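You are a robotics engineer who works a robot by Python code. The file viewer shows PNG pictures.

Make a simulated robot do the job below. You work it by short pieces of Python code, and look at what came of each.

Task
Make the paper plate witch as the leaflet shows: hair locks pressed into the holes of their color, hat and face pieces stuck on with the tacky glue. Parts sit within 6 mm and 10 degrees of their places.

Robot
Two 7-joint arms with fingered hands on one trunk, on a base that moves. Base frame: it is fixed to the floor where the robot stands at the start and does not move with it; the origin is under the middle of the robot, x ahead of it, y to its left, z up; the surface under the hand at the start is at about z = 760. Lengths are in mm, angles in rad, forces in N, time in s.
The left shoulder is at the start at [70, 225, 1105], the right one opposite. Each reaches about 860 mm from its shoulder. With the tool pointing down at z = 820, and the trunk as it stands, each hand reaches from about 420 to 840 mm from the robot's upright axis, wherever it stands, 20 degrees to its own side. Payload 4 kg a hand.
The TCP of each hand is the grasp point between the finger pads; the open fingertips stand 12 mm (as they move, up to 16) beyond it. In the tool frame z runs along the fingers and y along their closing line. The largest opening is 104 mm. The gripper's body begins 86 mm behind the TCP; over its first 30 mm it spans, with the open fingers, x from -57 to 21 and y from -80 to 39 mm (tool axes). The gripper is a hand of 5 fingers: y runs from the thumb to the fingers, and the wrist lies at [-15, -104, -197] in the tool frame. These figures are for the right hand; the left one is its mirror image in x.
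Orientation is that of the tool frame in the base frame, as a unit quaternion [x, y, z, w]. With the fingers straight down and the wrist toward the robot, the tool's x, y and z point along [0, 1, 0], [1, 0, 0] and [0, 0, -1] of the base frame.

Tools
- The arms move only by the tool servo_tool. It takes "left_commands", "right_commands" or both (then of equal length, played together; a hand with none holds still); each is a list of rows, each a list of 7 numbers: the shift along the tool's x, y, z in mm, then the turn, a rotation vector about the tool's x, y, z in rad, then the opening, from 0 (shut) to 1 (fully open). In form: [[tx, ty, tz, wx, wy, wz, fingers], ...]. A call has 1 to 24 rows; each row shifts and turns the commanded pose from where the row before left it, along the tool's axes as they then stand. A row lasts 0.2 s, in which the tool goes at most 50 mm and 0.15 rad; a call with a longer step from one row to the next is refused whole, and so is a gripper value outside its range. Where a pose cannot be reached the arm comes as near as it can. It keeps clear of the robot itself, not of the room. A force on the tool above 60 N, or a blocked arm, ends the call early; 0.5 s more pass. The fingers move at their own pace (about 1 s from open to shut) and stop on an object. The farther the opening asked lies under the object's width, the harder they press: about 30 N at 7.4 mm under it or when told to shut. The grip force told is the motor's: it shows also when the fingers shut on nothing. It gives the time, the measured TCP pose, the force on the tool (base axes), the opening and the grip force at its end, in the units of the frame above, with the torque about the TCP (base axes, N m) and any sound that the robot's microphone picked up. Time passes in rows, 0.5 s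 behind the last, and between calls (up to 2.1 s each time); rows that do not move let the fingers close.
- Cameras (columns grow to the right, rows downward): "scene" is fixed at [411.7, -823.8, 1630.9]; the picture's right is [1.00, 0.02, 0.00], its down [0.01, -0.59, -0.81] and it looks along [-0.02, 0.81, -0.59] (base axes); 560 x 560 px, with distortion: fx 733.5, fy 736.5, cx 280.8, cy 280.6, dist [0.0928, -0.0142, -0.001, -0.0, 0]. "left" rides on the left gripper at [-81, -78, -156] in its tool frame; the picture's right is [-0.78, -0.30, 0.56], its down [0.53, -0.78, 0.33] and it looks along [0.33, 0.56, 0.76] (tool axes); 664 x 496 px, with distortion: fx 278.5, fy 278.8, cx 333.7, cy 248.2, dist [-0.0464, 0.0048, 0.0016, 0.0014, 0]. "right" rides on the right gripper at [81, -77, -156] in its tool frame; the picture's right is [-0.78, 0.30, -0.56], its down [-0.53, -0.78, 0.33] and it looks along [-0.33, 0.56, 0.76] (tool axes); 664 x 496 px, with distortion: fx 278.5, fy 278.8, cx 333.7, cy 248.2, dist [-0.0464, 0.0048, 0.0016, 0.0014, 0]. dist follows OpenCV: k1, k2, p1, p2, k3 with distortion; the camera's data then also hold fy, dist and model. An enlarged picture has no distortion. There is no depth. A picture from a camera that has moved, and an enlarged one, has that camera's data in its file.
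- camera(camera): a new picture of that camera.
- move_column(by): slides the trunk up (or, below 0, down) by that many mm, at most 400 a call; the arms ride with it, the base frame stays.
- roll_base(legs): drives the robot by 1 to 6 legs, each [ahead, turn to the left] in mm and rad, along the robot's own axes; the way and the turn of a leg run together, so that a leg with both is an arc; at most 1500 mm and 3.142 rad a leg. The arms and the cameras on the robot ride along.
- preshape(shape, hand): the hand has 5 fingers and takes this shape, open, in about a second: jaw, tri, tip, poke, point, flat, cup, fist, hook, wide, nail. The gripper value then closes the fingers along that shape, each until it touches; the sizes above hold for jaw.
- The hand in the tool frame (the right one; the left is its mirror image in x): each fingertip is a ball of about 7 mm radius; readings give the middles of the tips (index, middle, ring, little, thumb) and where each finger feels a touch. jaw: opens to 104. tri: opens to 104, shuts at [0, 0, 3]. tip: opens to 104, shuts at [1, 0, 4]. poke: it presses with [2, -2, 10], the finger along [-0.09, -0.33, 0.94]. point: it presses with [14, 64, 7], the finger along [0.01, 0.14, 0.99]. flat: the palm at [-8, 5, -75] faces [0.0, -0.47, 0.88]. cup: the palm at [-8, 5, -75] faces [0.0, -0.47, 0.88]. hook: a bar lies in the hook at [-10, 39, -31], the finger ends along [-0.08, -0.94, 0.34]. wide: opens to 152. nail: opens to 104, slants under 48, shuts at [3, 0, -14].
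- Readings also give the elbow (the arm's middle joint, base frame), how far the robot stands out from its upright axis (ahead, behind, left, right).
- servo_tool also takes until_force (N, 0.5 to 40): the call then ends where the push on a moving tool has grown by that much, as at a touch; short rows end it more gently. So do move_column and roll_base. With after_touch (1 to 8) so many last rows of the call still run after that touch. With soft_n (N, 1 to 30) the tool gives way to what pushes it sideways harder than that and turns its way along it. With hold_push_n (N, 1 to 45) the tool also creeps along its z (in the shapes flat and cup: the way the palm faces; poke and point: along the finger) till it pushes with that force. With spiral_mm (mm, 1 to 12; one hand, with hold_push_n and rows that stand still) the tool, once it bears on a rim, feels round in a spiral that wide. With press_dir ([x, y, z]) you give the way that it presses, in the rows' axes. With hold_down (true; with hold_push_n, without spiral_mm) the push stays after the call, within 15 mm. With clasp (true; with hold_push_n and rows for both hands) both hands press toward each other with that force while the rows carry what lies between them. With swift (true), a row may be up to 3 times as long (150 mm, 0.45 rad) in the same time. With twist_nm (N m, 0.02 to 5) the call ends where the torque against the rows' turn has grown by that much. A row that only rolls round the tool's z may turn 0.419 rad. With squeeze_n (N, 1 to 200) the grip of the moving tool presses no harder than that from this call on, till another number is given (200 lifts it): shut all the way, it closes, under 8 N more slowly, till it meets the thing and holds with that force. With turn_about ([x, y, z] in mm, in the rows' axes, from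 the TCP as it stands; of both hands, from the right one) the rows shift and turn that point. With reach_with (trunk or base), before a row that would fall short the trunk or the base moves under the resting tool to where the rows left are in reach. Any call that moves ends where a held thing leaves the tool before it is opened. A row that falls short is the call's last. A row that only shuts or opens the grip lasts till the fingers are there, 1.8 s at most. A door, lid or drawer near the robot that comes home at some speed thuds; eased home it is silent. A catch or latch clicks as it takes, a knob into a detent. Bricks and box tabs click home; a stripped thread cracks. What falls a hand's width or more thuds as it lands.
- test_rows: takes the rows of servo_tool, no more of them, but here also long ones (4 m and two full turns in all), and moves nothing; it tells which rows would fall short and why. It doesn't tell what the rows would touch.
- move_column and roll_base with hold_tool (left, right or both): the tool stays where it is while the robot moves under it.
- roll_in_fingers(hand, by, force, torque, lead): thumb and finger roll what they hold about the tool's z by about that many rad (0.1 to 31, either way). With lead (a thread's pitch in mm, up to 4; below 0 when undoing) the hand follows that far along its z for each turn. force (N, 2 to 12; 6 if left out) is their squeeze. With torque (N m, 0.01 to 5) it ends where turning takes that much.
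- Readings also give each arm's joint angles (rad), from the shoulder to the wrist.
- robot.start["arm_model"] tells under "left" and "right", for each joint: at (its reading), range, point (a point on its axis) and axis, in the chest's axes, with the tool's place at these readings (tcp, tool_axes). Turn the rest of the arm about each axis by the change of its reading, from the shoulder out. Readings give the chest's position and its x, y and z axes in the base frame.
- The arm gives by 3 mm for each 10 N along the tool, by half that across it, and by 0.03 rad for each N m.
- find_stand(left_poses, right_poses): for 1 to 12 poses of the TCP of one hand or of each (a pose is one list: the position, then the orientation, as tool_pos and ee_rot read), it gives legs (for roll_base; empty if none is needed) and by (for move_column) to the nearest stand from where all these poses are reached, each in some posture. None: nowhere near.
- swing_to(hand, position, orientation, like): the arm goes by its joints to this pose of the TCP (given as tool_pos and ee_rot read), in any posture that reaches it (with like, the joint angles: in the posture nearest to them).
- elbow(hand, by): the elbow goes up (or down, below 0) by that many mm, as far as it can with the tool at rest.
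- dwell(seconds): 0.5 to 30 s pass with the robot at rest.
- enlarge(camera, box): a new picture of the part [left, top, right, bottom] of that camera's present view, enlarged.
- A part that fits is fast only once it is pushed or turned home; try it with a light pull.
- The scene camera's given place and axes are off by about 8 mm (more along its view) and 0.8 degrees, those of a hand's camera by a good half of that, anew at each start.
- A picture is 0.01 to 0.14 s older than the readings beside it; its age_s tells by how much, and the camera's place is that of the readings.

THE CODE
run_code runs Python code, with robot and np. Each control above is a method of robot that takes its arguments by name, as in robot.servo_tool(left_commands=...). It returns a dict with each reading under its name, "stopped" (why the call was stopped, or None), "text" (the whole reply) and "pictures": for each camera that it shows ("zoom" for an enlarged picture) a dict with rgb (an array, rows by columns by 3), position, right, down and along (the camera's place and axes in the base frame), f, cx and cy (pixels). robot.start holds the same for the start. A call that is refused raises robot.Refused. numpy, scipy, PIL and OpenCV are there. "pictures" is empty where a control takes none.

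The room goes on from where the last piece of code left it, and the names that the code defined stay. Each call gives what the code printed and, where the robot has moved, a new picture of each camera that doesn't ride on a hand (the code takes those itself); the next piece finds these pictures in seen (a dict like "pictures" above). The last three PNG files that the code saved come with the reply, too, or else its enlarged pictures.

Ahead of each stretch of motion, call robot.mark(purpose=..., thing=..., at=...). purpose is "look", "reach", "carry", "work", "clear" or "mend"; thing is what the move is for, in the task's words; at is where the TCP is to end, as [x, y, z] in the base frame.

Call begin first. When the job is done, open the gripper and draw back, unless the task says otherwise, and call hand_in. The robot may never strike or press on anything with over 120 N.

Request:
begin()

```text
The code runs in /workdir/runs/start0.
time: 0.0
left_tool_pos: [361.4, 380.6, 1092.9]
left_ee_rot: [0.707, 0.708, 0.0, 0.001]
left_ft_force: [0.3, 0.3, -0.6]
left_torque: [0.02, 0.0, 0.0]
left_opening: 103.6
left_grasp_force: 0.0
left_shape: jaw
left_fingertips: [[-6.5, 58.4, 2.8], [11.0, 58.9, 4.3], [28.6, 59.4, 0.2], [43.4, 57.2, -18.4], [0.7, -59.0, 1.7]]
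left_joint angles: [0.251, 1.445, 0.593, 2.243, 1.602, -1.796, 0.616]
left_elbow: [94.5, 553.5, 1082.9]
right_tool_pos: [529.5, 104.0, 1097.3]
right_ee_rot: [0.707, 0.707, 0.0, 0.0]
right_ft_force: [-0.4, 0.5, -0.6]
right_torque: [0.01, -0.01, 0.0]
right_opening: 103.5
right_grasp_force: 0.0
right_shape: jaw
right_fingertips: [[5.7, 57.8, 2.8], [-10.8, 59.5, 3.5], [-28.1, 59.2, -0.3], [-43.1, 57.3, -19.7], [-0.3, -58.9, 1.7]]
right_joint angles: [1.59, -0.122, -0.972, 1.424, 0.768, -2.011, 1.157]
right_elbow: [394.4, -168.2, 1121.4]
trunk travel left (down, up): [-600.0, 340.0]
robot x, y, heading: [-0.2, 3.0, -0.002]
stands out: [607.0, 270.0, 625.0, 308.0]
chest position: [-0.7, 0.3, 1104.9]
chest axes: [[1.0, 0.0, -0.0002], [0.0, 1.0, -0.0002], [0.0002, 0.0002, 1.0]]
at 0 s; pictures: scene
```

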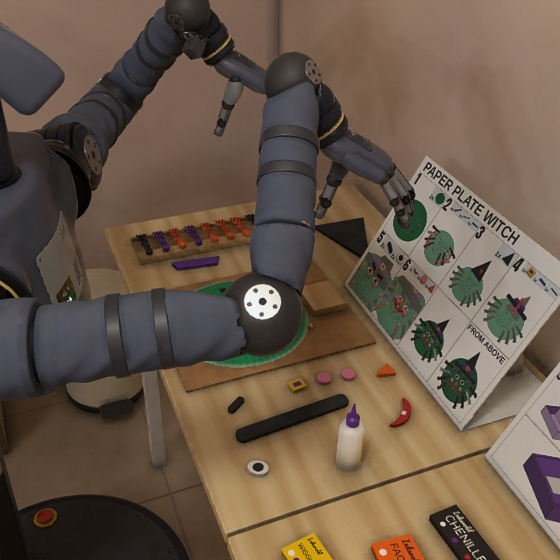

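```python
from PIL import Image
import json
def save(p,name):
    Image.fromarray(p['rgb']).save(name)
print(robot.start.keys())
for c in ['left','right']:
    r=robot.camera(camera=c)
    p=r['pictures'][c]
    save(p,f'{c}0.png')
    print({k:v for k,v in p.items() if k!='rgb'})
r=robot.enlarge(camera='scene',box=[335,145,560,435])
save(r['pictures']['zoom'],'z0.png')
print(r['text'])
print({k:v for k,v in r['pictures']['zoom'].items() if k!='rgb'}, r['pictures']['zoom']['rgb'].shape)
print(robot.start['arm_model'])
```

```text
dict_keys(['stopped', 'text', 'time', 'left_tool_pos', 'left_ee_rot', 'left_ft_force', 'left_torque', 'left_opening', 'left_grasp_force', 'left_shape', 'left_fingertips', 'left_joint angles', 'left_elbow', 'right_tool_pos', 'right_ee_rot', 'right_ft_force', 'right_torque', 'right_opening', 'right_grasp_force', 'right_shape', 'right_fingertips', 'right_joint angles', 'right_elbow', 'trunk travel left (down, up)', 'robot x, y, heading', 'stands out', 'chest position', 'chest axes', 'pictures', 'arm_model'])
{'position': array([ 285.3,  300. , 1248.3]), 'right': array([-0.2964, -0.7773, -0.5549]), 'down': array([-0.7776,  0.5338, -0.3324]), 'along': array([ 0.5546,  0.333 , -0.7627]), 'f': 278.5, 'cx': 333.7, 'cy': 248.2, 'fy': 278.8, 'dist': array([-0.0464,  0.0048,  0.0016,  0.0014,  0.    ]), 'model': 'radial', 'age_s': 0.097}
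{'position': array([ 452.8,  184.7, 1252.5]), 'right': array([ 0.2955, -0.7746,  0.5591]), 'down': array([-0.7762, -0.5359, -0.3322]), 'along': array([ 0.5569, -0.3358, -0.7596]), 'f': 278.5, 'cx': 333.7, 'cy': 248.2, 'fy': 278.8, 'dist': array([-0.0464,  0.0048,  0.0016,  0.0014,  0.    ]), 'model': 'radial', 'age_s': 0.116}
1.95 times; it has an f, cx and cy of its own
{'position': array([ 411.7, -823.8, 1630.9]), 'right': array([0.9997, 0.0229, 0.    ]), 'down': array([ 0.0134, -0.5876, -0.809 ]), 'along': array([-0.0185,  0.8088, -0.5877]), 'f': 1427.9, 'cx': 19.4, 'cy': 261.7, 'age_s': 0.126} (560, 560, 3)
{'left': {'at': [0.2508, 1.44531, 0.59411, 2.24327, 1.60186, -1.79629, 0.61593], 'range': [[-1.15192, 2.96706], [-0.40143, 2.56563], [-2.56563, 2.56563], [0.03491, 2.51327], [-2.86234, 2.86234], [-2.00713, 2.00713], [-3.00197, 3.00197]], 'point': [[69.8, 154.7, 0.1], [69.8, 224.7, 0.1], [72.9, 323.0, -11.9], [93.4, 553.5, -24.9], [151.8, 514.1, 47.6], [257.4, 395.3, 186.2], [290.5, 395.3, 142.3]], 'axis': [[0.0, -1.0, -0.0002], [0.9687, -0.0001, 0.2483], [-0.0311, -0.9922, 0.1211], [0.7464, -0.1036, -0.6574], [-0.5007, 0.5633, -0.6573], [-0.4613, -0.8161, -0.348], [-0.602, -0.0002, 0.7985]], 'slides': [False, False, False, False, False, False, False], 'tcp': [361.8, 380.4, -11.0], 'tool_axes': [[0.0, 1.0, 0.0003], [1.0, 0.0, 0.0002], [0.0002, 0.0003, -1.0]]}, 'right': {'at': [1.58947, -0.1227, -0.9718, 1.42384, 0.76725, -2.0101, 1.15715], 'range': [[-1.15192, 2.96706], [-0.40143, 2.56563], [-2.56563, 2.56563], [0.03491, 2.51327], [-2.86234, 2.86234], [-2.00713, 2.00713], [-3.00197, 3.00197]], 'point': [[69.8, -155.3, 0.0], [69.8, -225.3, 0.0], [168.1, -213.1, 1.9], [395.1, -168.5, 17.4], [418.5, -86.2, 71.6], [425.8, 88.4, 189.3], [458.9, 88.4, 145.4]], 'axis': [[0.0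, -1.0, -0.0002], [0.0188, 0.0002, -0.9998], [0.9923, 0.1224, 0.0187], [0.0535, -0.5597, 0.8269], [0.0349, 0.8287, 0.5586], [0.7312, -0.4022, 0.551], [0.6018, -0.0001, -0.7987]], 'slides': [False, False, False, False, False, False, False], 'tcp': [530.3, 103.4, -7.9], 'tool_axes': [[0.0002, 1.0, 0.0], [1.0, -0.0002, -0.0001], [-0.0001, 0.0, -1.0]]}}
at 0 s; pictures: left0.png, right0.png, z0.png
```

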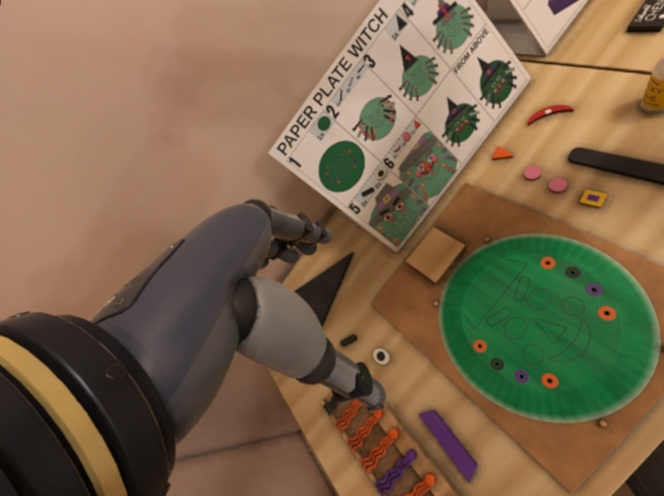

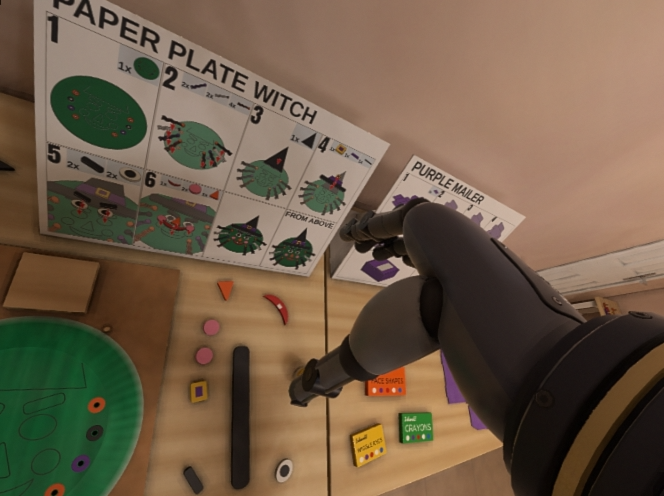

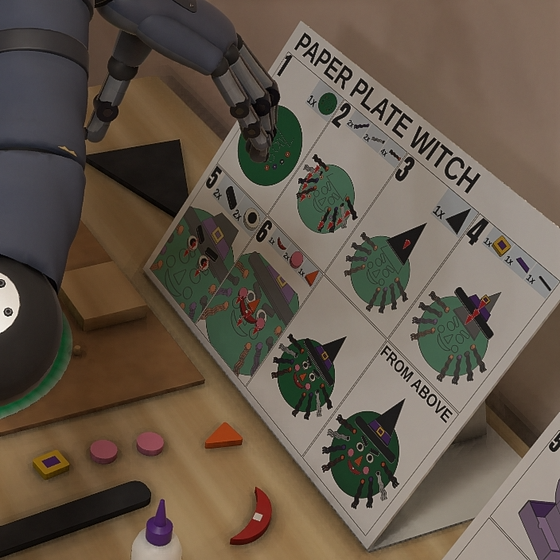

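```python
def zoom(cam,box,name=None):
    r=robot.enlarge(camera=cam,box=box)
    p=r['pictures']['zoom']
    if name: save(p,name)
    return p
z1=zoom('right',[35,30,175,170],'a.png')
z2=zoom('right',[140,50,260,175],'b.png')
z3=zoom('right',[230,95,390,220],'c.png')
print(z1['rgb'].shape)
```

```text
(498, 664, 3)
at 0 s; pictures: a.png, b.png, c.png
```

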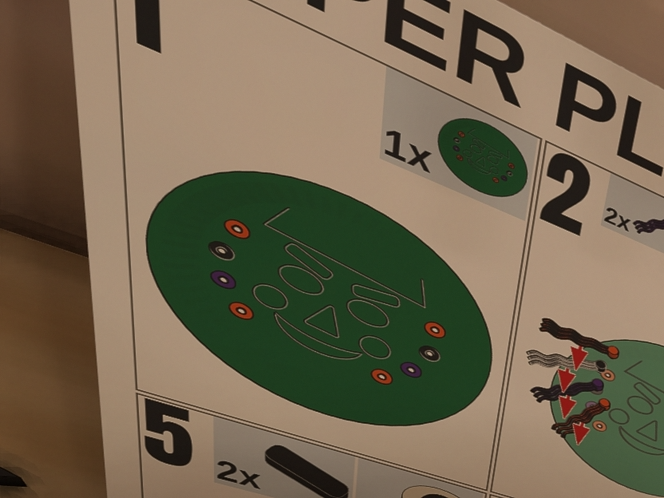

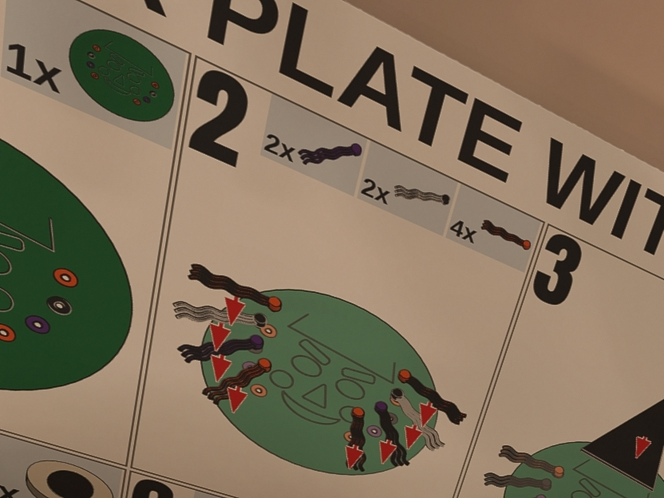

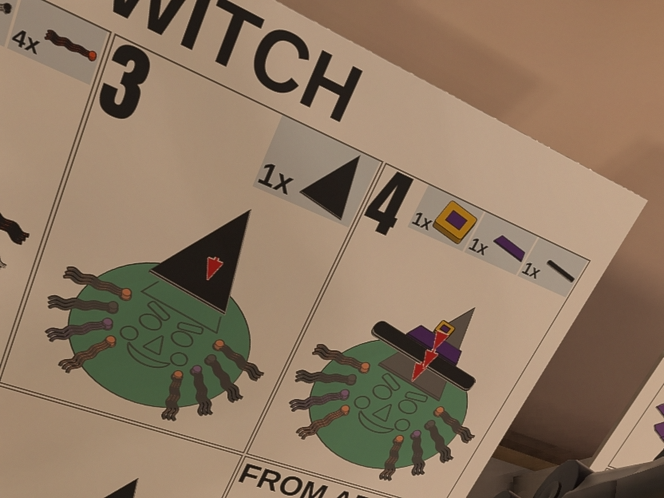

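```python
z1=zoom('right',[35,140,145,250],'a.png')
z2=zoom('right',[125,160,225,260],'b.png')
z3=zoom('right',[205,180,335,285],'c.png')
```

```text
at 0 s; pictures: a.png, b.png, c.png
```

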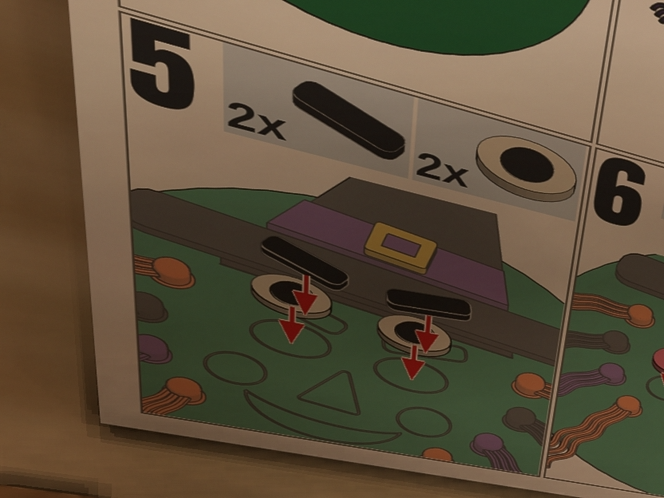

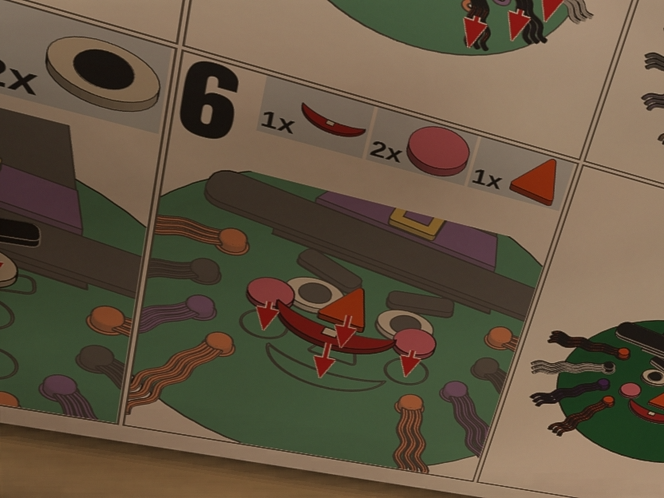

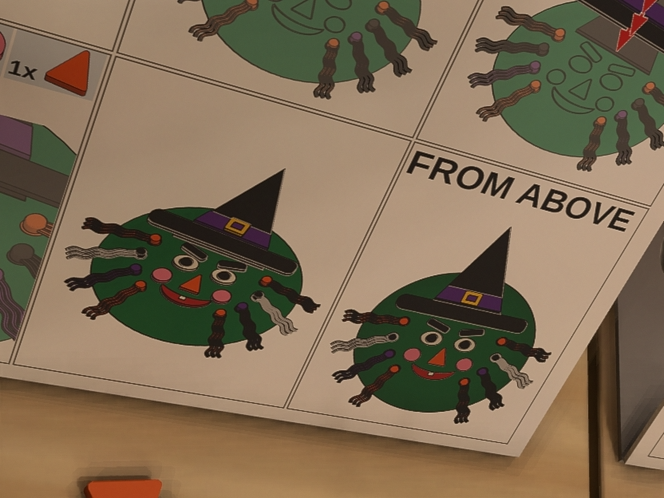

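```python
zA=zoom('right',[255,208,335,280],'a.png')
z2=zoom('left',[430,220,664,430],'b.png')
z3=zoom('left',[300,300,500,496],'c.png')
```

```text
at 0 s; pictures: a.png, b.png, c.png
```

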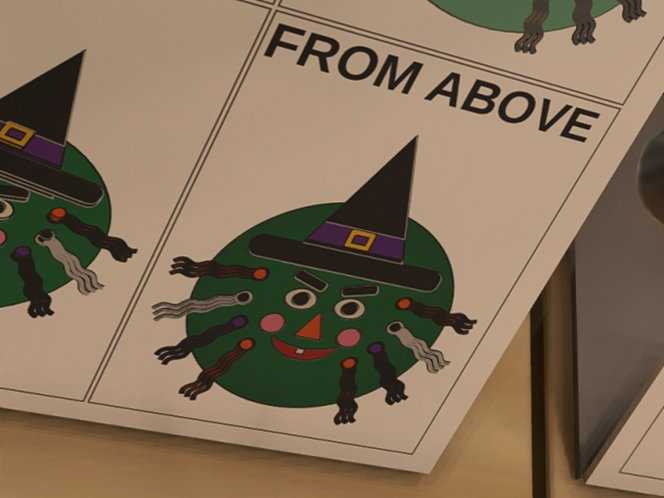

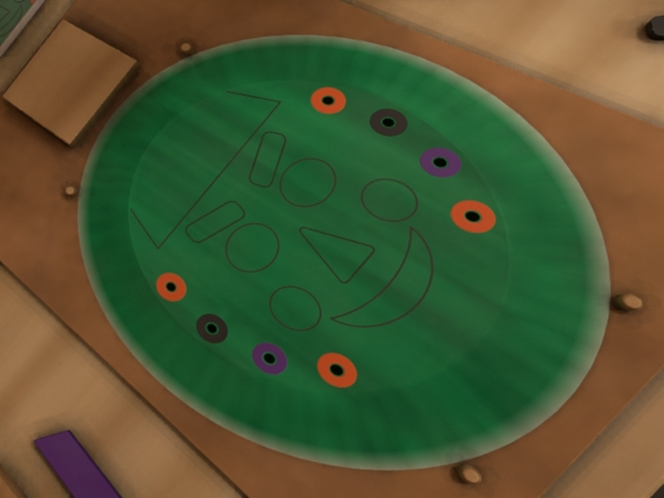

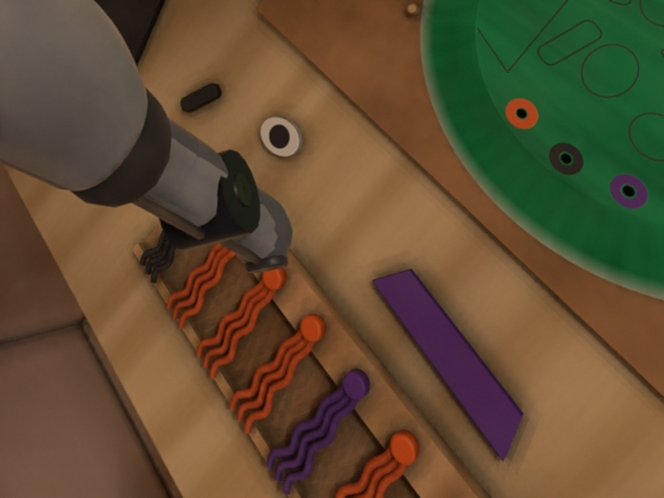

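```python
z1=zoom('scene',[120,180,270,330],'a.png')
z2=zoom('scene',[210,320,430,500],'b.png')
z3=zoom('scene',[280,190,400,340],'c.png')
```

```text
at 0 s; pictures: a.png, b.png, c.png
```

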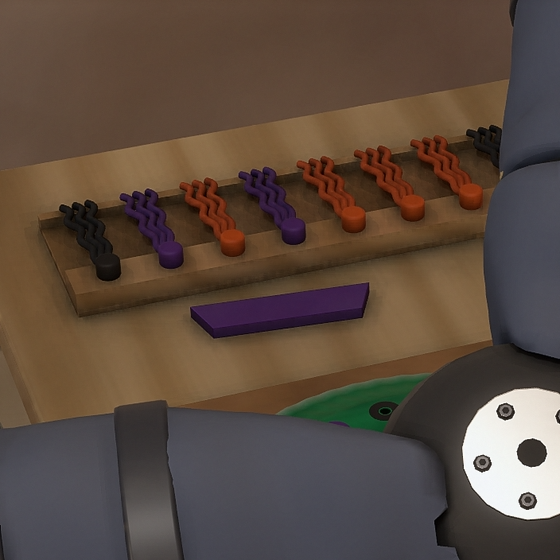

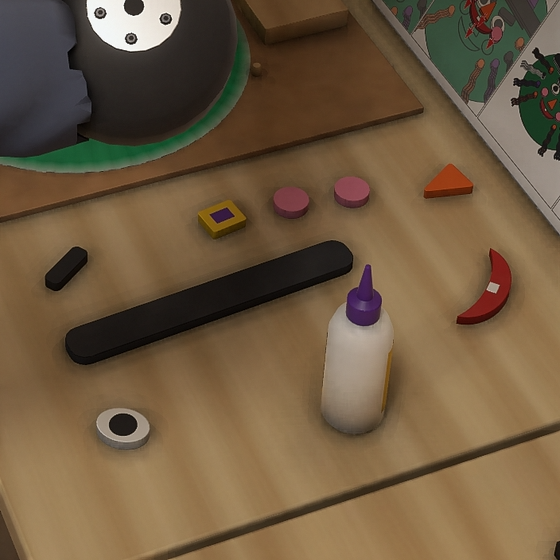

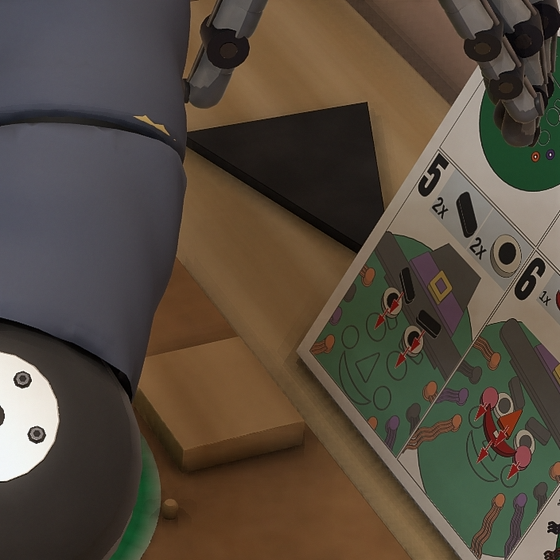

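```python
import cv2
from scipy.spatial.transform import Rotation as Rot
from PIL import ImageDraw
def camR(p): 
    R=np.array([p['right'],p['down'],p['along']],float)
    u,s,vt=np.linalg.svd(R); return u@vt
def proj(p,P):
    P=np.asarray(P,float); sh=P.shape[:-1]; P=P.reshape(-1,3)
    Q=(P-np.array(p['position']))@camR(p).T
    x=Q[:,0]/Q[:,2]; y=Q[:,1]/Q[:,2]
    if 'dist' in p and p['dist'] is not None:
        k1,k2,p1,p2,k3=p['dist']; r2=x*x+y*y
        d=1+k1*r2+k2*r2**2+k3*r2**3
        x,y=x*d+2*p1*x*y+p2*(r2+2*x*x), y*d+p1*(r2+2*y*y)+2*p2*x*y
    uv=np.stack([p['f']*x+p['cx'],p.get('fy',p['f'])*y+p['cy']],-1)
    uv[Q[:,2]<=1]=-1e4
    return uv.reshape(sh+(2,))
def ray(p,uv):
    uv=np.asarray(uv,float).reshape(-1,2)
    K=np.array([[p['f'],0,p['cx']],[0,p.get('fy',p['f']),p['cy']],[0,0,1]])
    if 'dist' in p and p['dist'] is not None:
        n=cv2.undistortPointsIter(uv.reshape(-1,1,2),K,np.array(p['dist'],float),None,None,(3,50,1e-9)).reshape(-1,2)
    else:
        n=(uv-K[:2,2])/[K[0,0],K[1,1]]
    d=np.c_[n,np.ones(len(n))]@camR(p)
    return d/np.linalg.norm(d,axis=1,keepdims=True)
def onz(p,uv,z):
    d=ray(p,uv); o=np.array(p['position'],float)
    return (o+d*((z-o[2])/d[:,2])[:,None]).squeeze()
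def tri(obs):
    A=np.zeros((3,3)); b=np.zeros(3)
    for p,uv in obs:
        d=ray(p,uv)[0]; M=np.eye(3)-np.outer(d,d); A+=M; b+=M@np.array(p['position'],float)
    X=np.linalg.solve(A,b)
    return X,[np.linalg.norm(np.cross(ray(p,uv)[0],X-p['position'])) for p,uv in obs]
def ortho(p,xr,yr,z,s=2,grid=None,gain=1.0):
    # up = +x, left = +y
    xs=np.arange(xr[1],xr[0],-1/s); ys=np.arange(yr[1],yr[0],-1/s)
    X,Y=np.meshgrid(xs,ys,indexing='ij')
    uv=proj(p,np.stack([X,Y,np.full_like(X,z)],-1)).astype(np.float32)
    im=cv2.remap(p['rgb'],uv[...,0],uv[...,1],cv2.INTER_CUBIC)
    im=np.clip(im.astype(float)*gain,0,255).astype(np.uint8)
    if grid:
        I=Image.fromarray(im); d=ImageDraw.Draw(I,'RGBA')
        for x in np.arange(np.ceil(xr[0]/grid)*grid,xr[1],grid):
            r=(xr[1]-x)*s; d.line([(0,r),(I.width,r)],fill=(255,255,255,70)); d.text((2,r-10),str(int(x)),fill=(255,255,0,255))
        for y in np.arange(np.ceil(yr[0]/grid)*grid,yr[1],grid):
            c=(yr[1]-y)*s; d.line([(c,0),(c,I.height)],fill=(255,255,255,70)); d.text((c+2,2),str(int(y)),fill=(255,255,0,255))
        im=np.array(I)
    return im
def sv(im,name): Image.fromarray(im).save(name)
L0=robot.camera(camera='left')['pictures']['left']; R0=robot.camera(camera='right')['pictures']['right']; S0=robot.camera(camera='scene')['pictures']['scene']
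for n,p in [('a',L0),('b',R0),('c',S0)]:
    sv(ortho(p,(100,800),(-250,550),760,1.25,50,1.3),n+'.png')
```

```text
at 0 s; pictures: a.png, b.png, c.png
```

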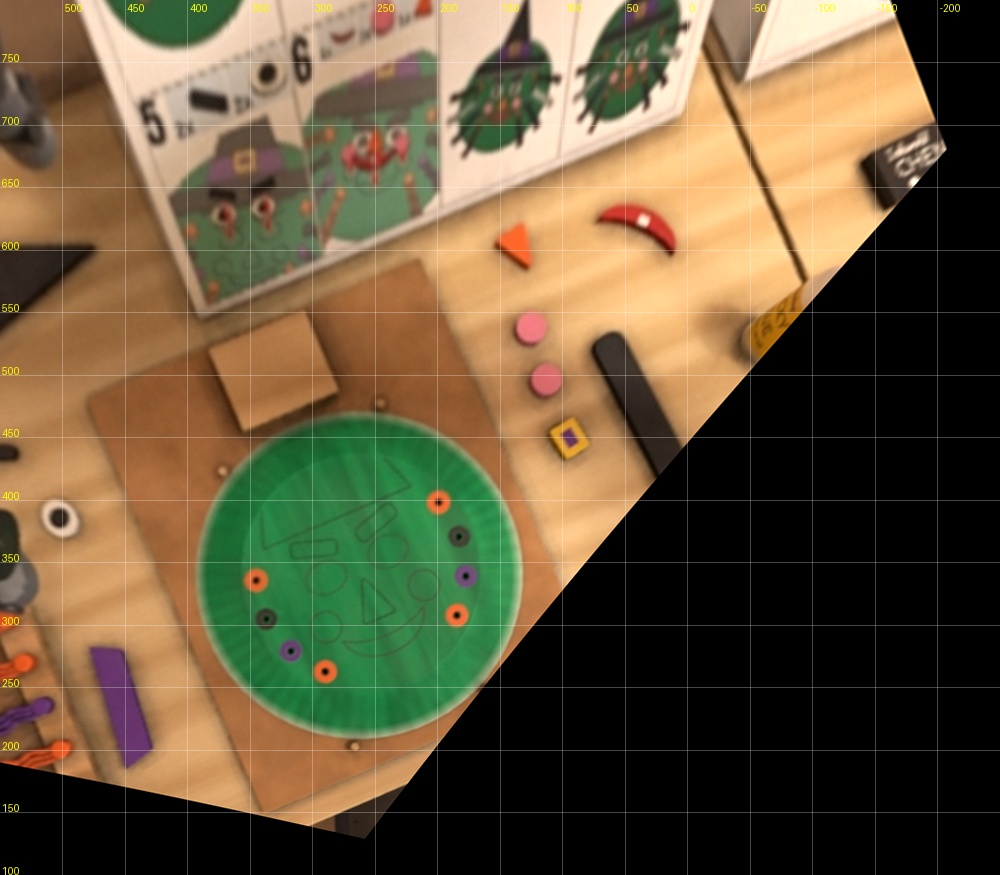

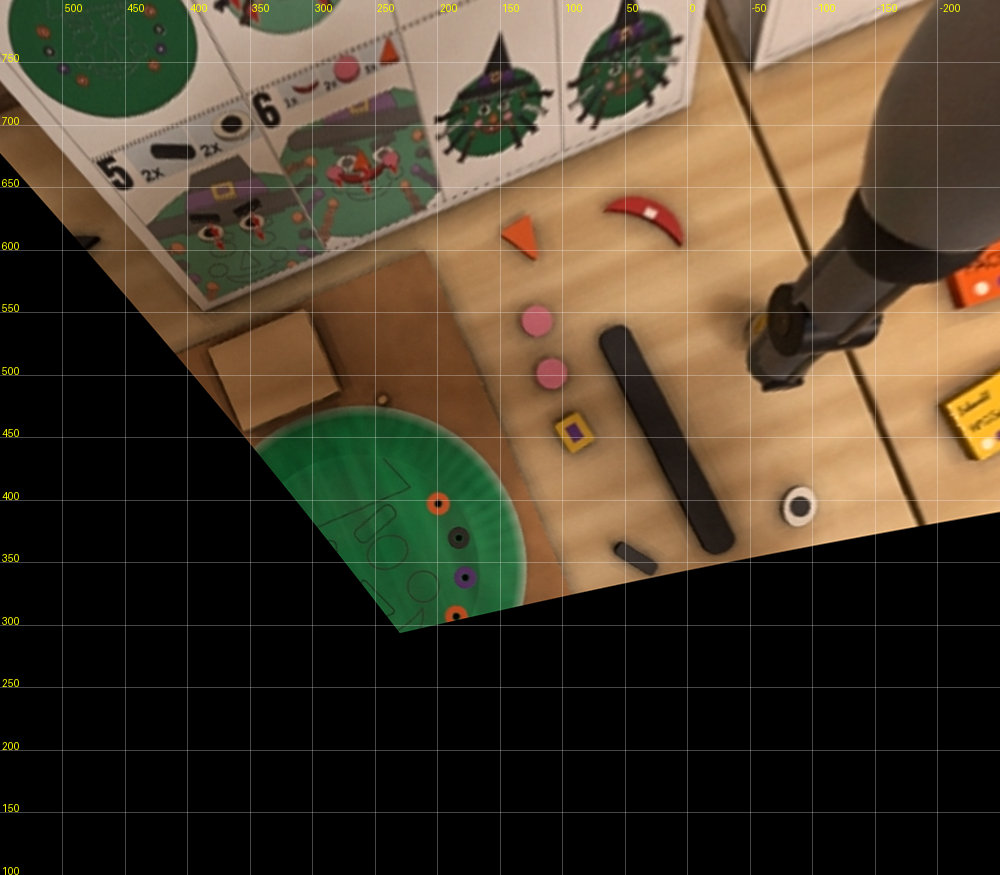

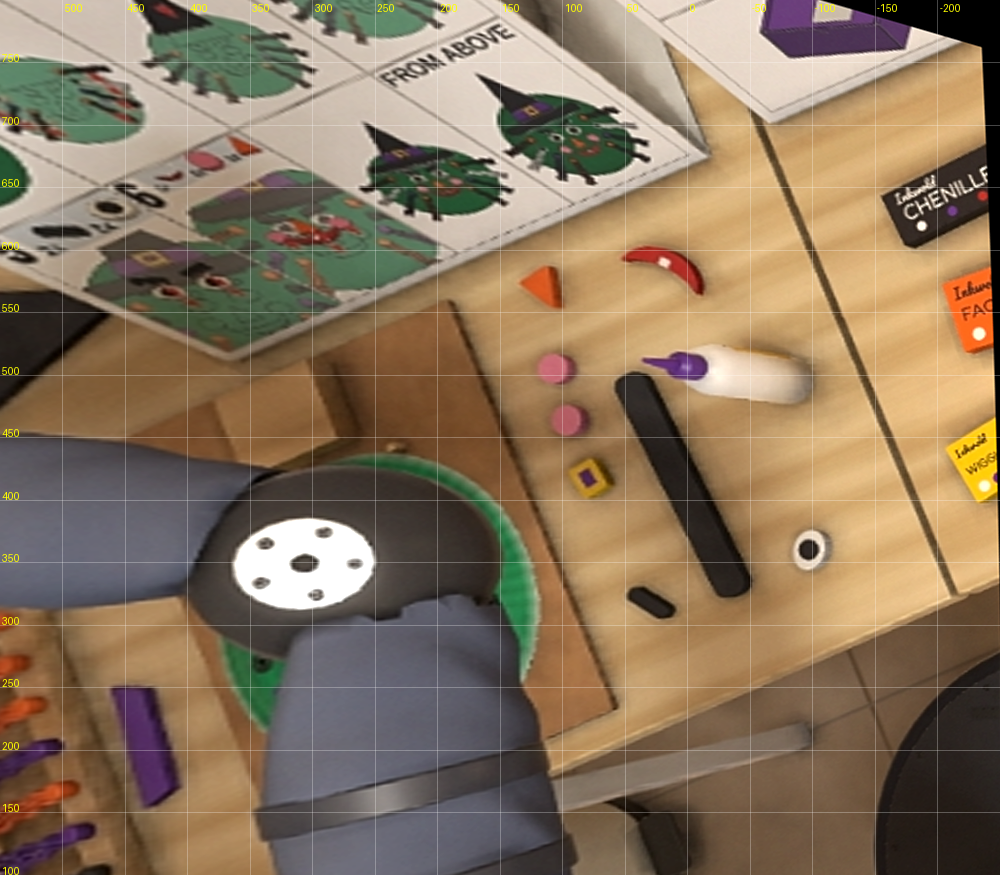

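```python
import time
z1=zoom('scene',[305,395,398,480],'a.png')
z2=zoom('left',[600,50,664,130],'b.png')
z3=zoom('right',[250,335,350,415],'c.png')
```

```text
at 0 s; pictures: a.png, b.png, c.png
```

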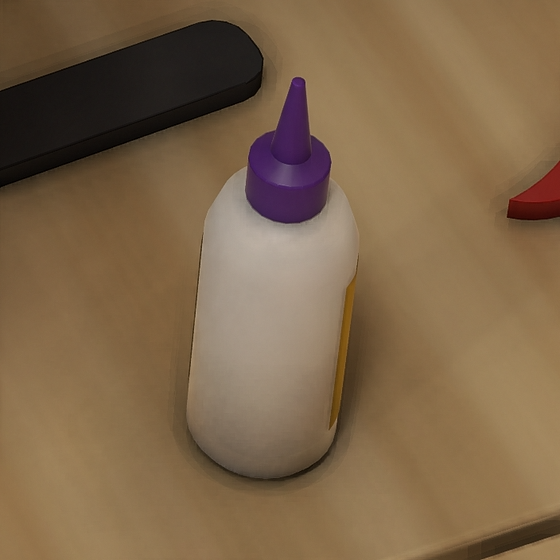

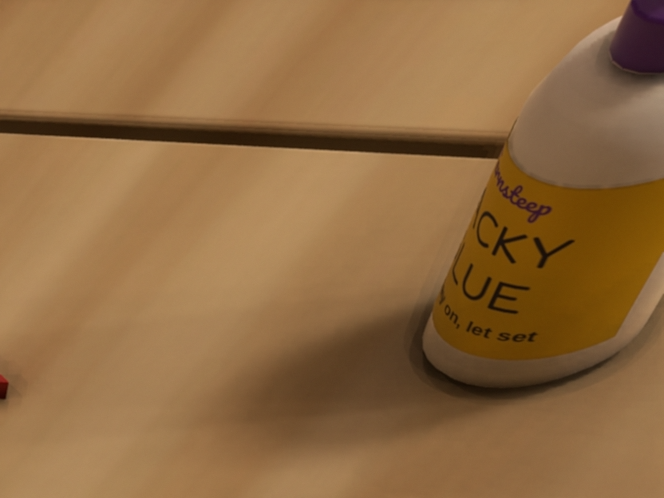

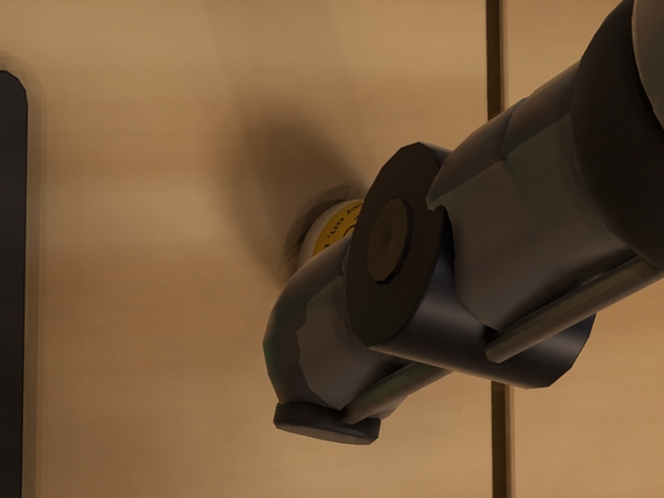

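```python
SZ={'left':(664,496),'right':(664,496),'scene':(560,560)}
def tiles(cam,box=None,mag=4):
    W,H=SZ[cam]; w=W/mag; h=H/mag
    if box is None: box=[0,0,W,H]
    box=[max(0,box[0]),max(0,box[1]),min(W,box[2]),min(H,box[3])]
    nx=max(1,int(np.ceil((box[2]-box[0])/(w*0.92)))); ny=max(1,int(np.ceil((box[3]-box[1])/(h*0.92))))
    xs=np.linspace(box[0],box[2],nx+1); ys=np.linspace(box[1],box[3],ny+1)
    out=[]
    for i in range(nx):
        for j in range(ny):
            b=[int(max(0,xs[i]-3)),int(max(0,ys[j]-3)),int(min(W,xs[i+1]+3)),int(min(H,ys[j+1]+3))]
            out.append(zoom(cam,b))
    return out
def orthoT(ps,xr,yr,z,s=2,grid=None,gain=1.0,gamma=1.0):
    xs=np.arange(xr[1],xr[0],-1/s); ys=np.arange(yr[1],yr[0],-1/s)
    X,Y=np.meshgrid(xs,ys,indexing='ij'); P=np.stack([X,Y,np.full_like(X,z)],-1)
    out=np.zeros(X.shape+(3,),np.uint8); best=np.full(X.shape,-1e9)
    for p in ps:
        uv=proj(p,P).astype(np.float32); H,W=p['rgb'].shape[:2]
        m=np.minimum(np.minimum(uv[...,0],W-1-uv[...,0]),np.minimum(uv[...,1],H-1-uv[...,1]))
        sc=np.where(m>0,m+p['f'],-1e9); k=sc>best
        if not k.any(): continue
        im=cv2.remap(p['rgb'],uv[...,0],uv[...,1],cv2.INTER_CUBIC)
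        out[k]=im[k]; best[k]=sc[k]
    im=np.clip(255*(out/255.*gain)**gamma,0,255).astype(np.uint8)
    if grid:
        I=Image.fromarray(im); d=ImageDraw.Draw(I,'RGBA')
        for x in np.arange(np.ceil(xr[0]/grid)*grid,xr[1],grid):
            r=(xr[1]-x)*s; d.line([(0,r),(I.width,r)],fill=(255,255,255,60)); d.text((2,r-10),str(int(x)),fill=(255,255,0,255))
        for y in np.arange(np.ceil(yr[0]/grid)*grid,yr[1],grid):
            c=(yr[1]-y)*s; d.line([(c,0),(c,I.height)],fill=(255,255,255,60)); d.text((c+2,2),str(int(y)),fill=(255,255,0,255))
        im=np.array(I)
    return im
t=time.time()
TL0=tiles('left',[240,60,664,496],4); print(len(TL0),time.time()-t)
TR0=tiles('right',[0,0,450,496],4); print(len(TR0),time.time()-t)
TS0=tiles('scene',[100,150,560,560],4); print(len(TS0),time.time()-t)
sv(orthoT(TL0,(180,570),(100,500),778,2.5,20,1.3),'a.png')
sv(orthoT(TR0,(300,680),(-130,250),766,2.5,20,1.3),'b.png')
sv(orthoT(TL0,(150,650),(380,680),766,2,20,1.3),'c.png')
```

```text
12 11.904508590698242
15 25.055241584777832
16 39.55325102806091
at 0 s; pictures: a.png, b.png, c.png
```

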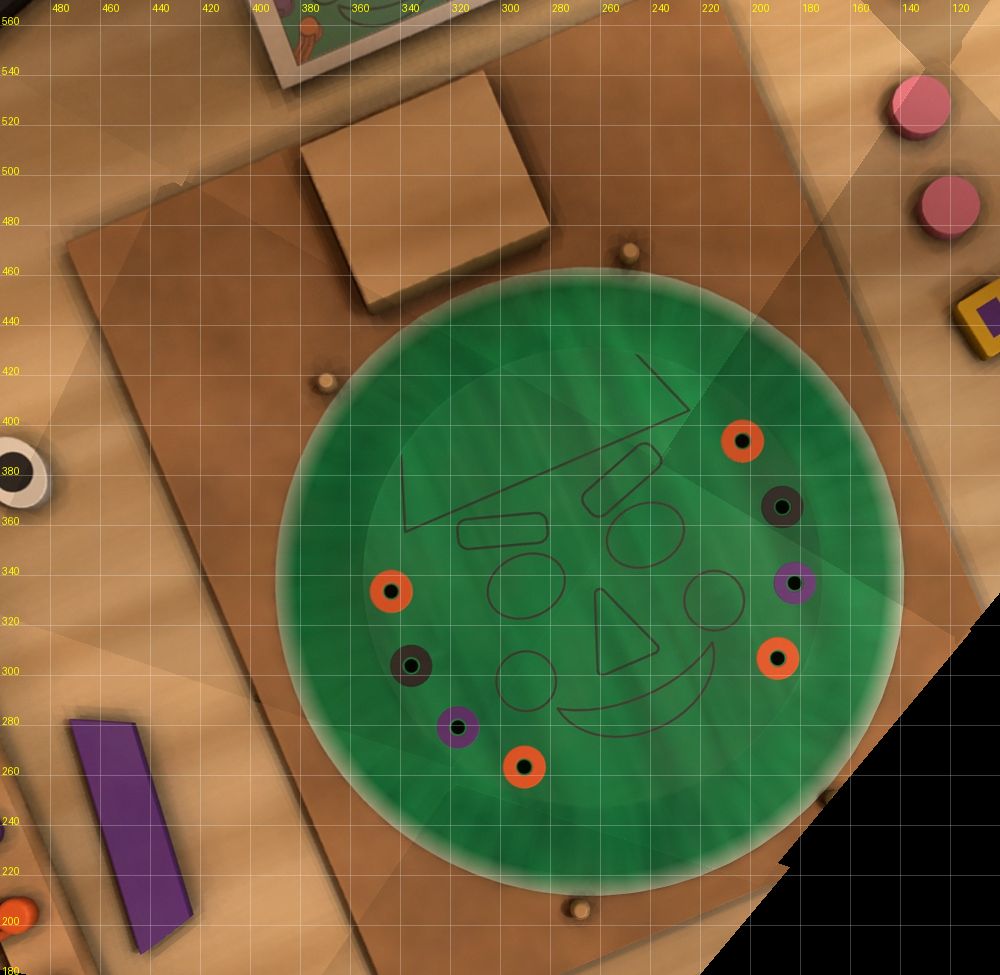

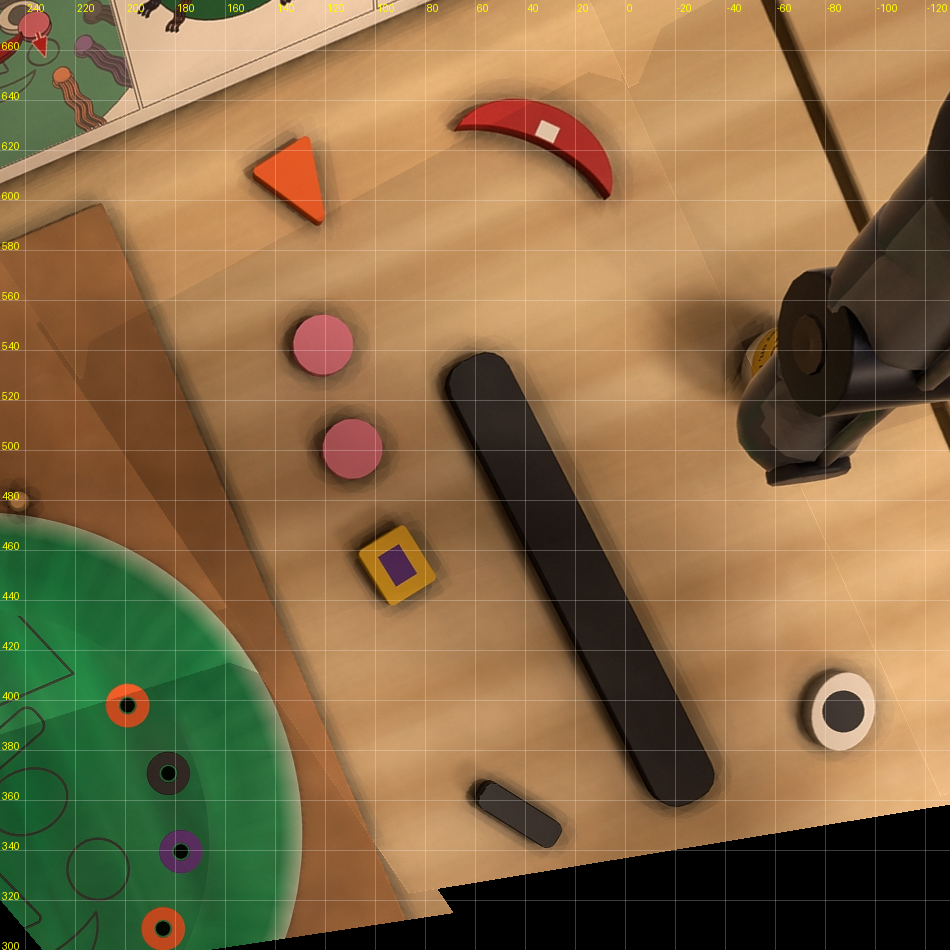

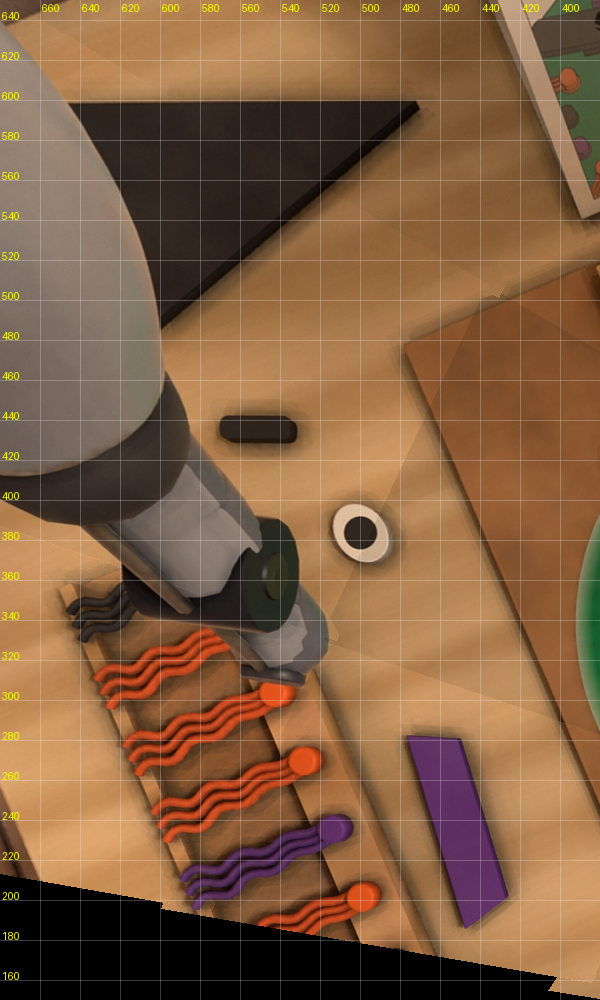

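```python
H0=np.array([[333.6,343.6],[304,335.6],[279.2,316.8],[263.2,290.4],[393.6,203.2],[367.2,187.2],[336.8,182.4],[306.8,188.8]])
def circfit(P):
    A=np.c_[2*P,np.ones(len(P))]; b=(P**2).sum(1); s=np.linalg.lstsq(A,b,rcond=None)[0]
    return s[:2],np.sqrt(s[2]+s[0]**2+s[1]**2)
c,r=circfit(H0); print(c,r, np.degrees(np.arctan2(*(H0-c).T[::-1]))-23.1)
zA=zoom('right',[262,218,330,278],'a.png'); print(zA['f'])
zB=zoom('scene',[425,335,510,420],'b.png')
```

```text
[339.21933948 262.9514049 ] 80.76265887936096 [  70.88574726   92.76366088  115.00194535  137.0466746   -70.79419596
  -92.82704027 -114.82034594 -136.71517284]
2304.0
at 0 s; pictures: a.png, b.png
```

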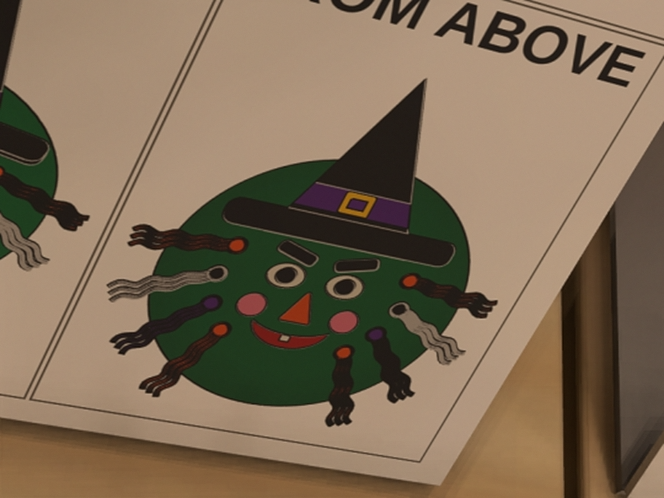

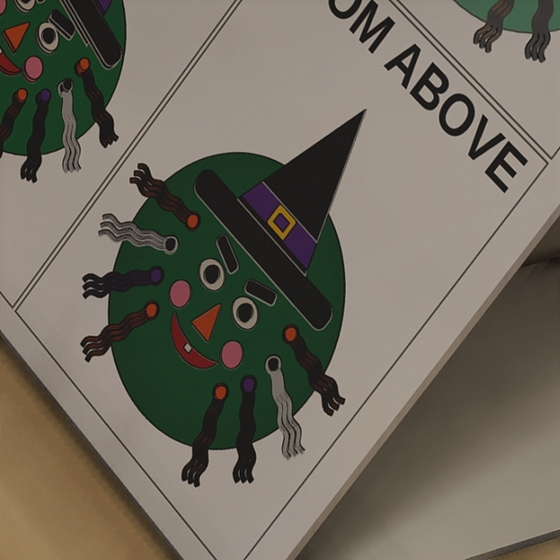

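```python
from scipy.optimize import least_squares
ang=np.radians([71,93,115,137,-71,-93,-115,-137]); RH=80.8
HP=np.c_[RH*np.cos(ang),RH*np.sin(ang)]   # plate frame: u up the face, v to the left
def leaf(p,uv,name):
    uv=np.array(uv,float)
    K=np.array([[p['f'],0,p['cx']],[0,p['f'],p['cy']],[0,0,1]])
    ok,rv,tv=cv2.solvePnP(np.c_[HP,np.zeros(8)],uv,K,None,flags=cv2.SOLVEPNP_IPPE)
    rv,tv=cv2.solvePnPRefineLM(np.c_[HP,np.zeros(8)],uv,K,None,rv,tv)
    e=cv2.projectPoints(np.c_[HP,np.zeros(8)],rv,tv,K,None)[0][:,0]-uv; print(np.abs(e).max())
    s=2.5; us=np.arange(230,-160,-1/s); vs=np.arange(190,-190,-1/s); U,V=np.meshgrid(us,vs,indexing='ij')
    m=cv2.projectPoints(np.c_[U.ravel(),V.ravel(),0*U.ravel()],rv,tv,K,None)[0].reshape(U.shape+(2,)).astype(np.float32)
    im=cv2.remap(p['rgb'],m[...,0],m[...,1],cv2.INTER_CUBIC); im=(255*(im/255.)**0.6).astype(np.uint8)
    I=Image.fromarray(im); d=ImageDraw.Draw(I,'RGBA')
    for u in range(-160,230,20):
        d.line([(0,(230-u)*s),(I.width,(230-u)*s)],fill=(255,255,255,70)); d.text((2,(230-u)*s-10),str(u),fill=(0,0,255,255))
    for v in range(-180,190,20):
        d.line([((190-v)*s,0),((190-v)*s,I.height)],fill=(255,255,255,70)); d.text(((190-v)*s+2,2),str(v),fill=(0,0,255,255))
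    I.save(name)
leaf(zA,[(237,245),(218,273),(212,303),(221,330),(410,281),(399,310),(376,335),(343,353)],'a.png')
leaf(zB,[(193,221),(171,244),(156,275),(152,310),(290,334),(274,364),(249,384),(221,392)],'b.png')
```

```text
0.7591235281947775
0.6744074325747533
at 0 s; pictures: a.png, b.png
```

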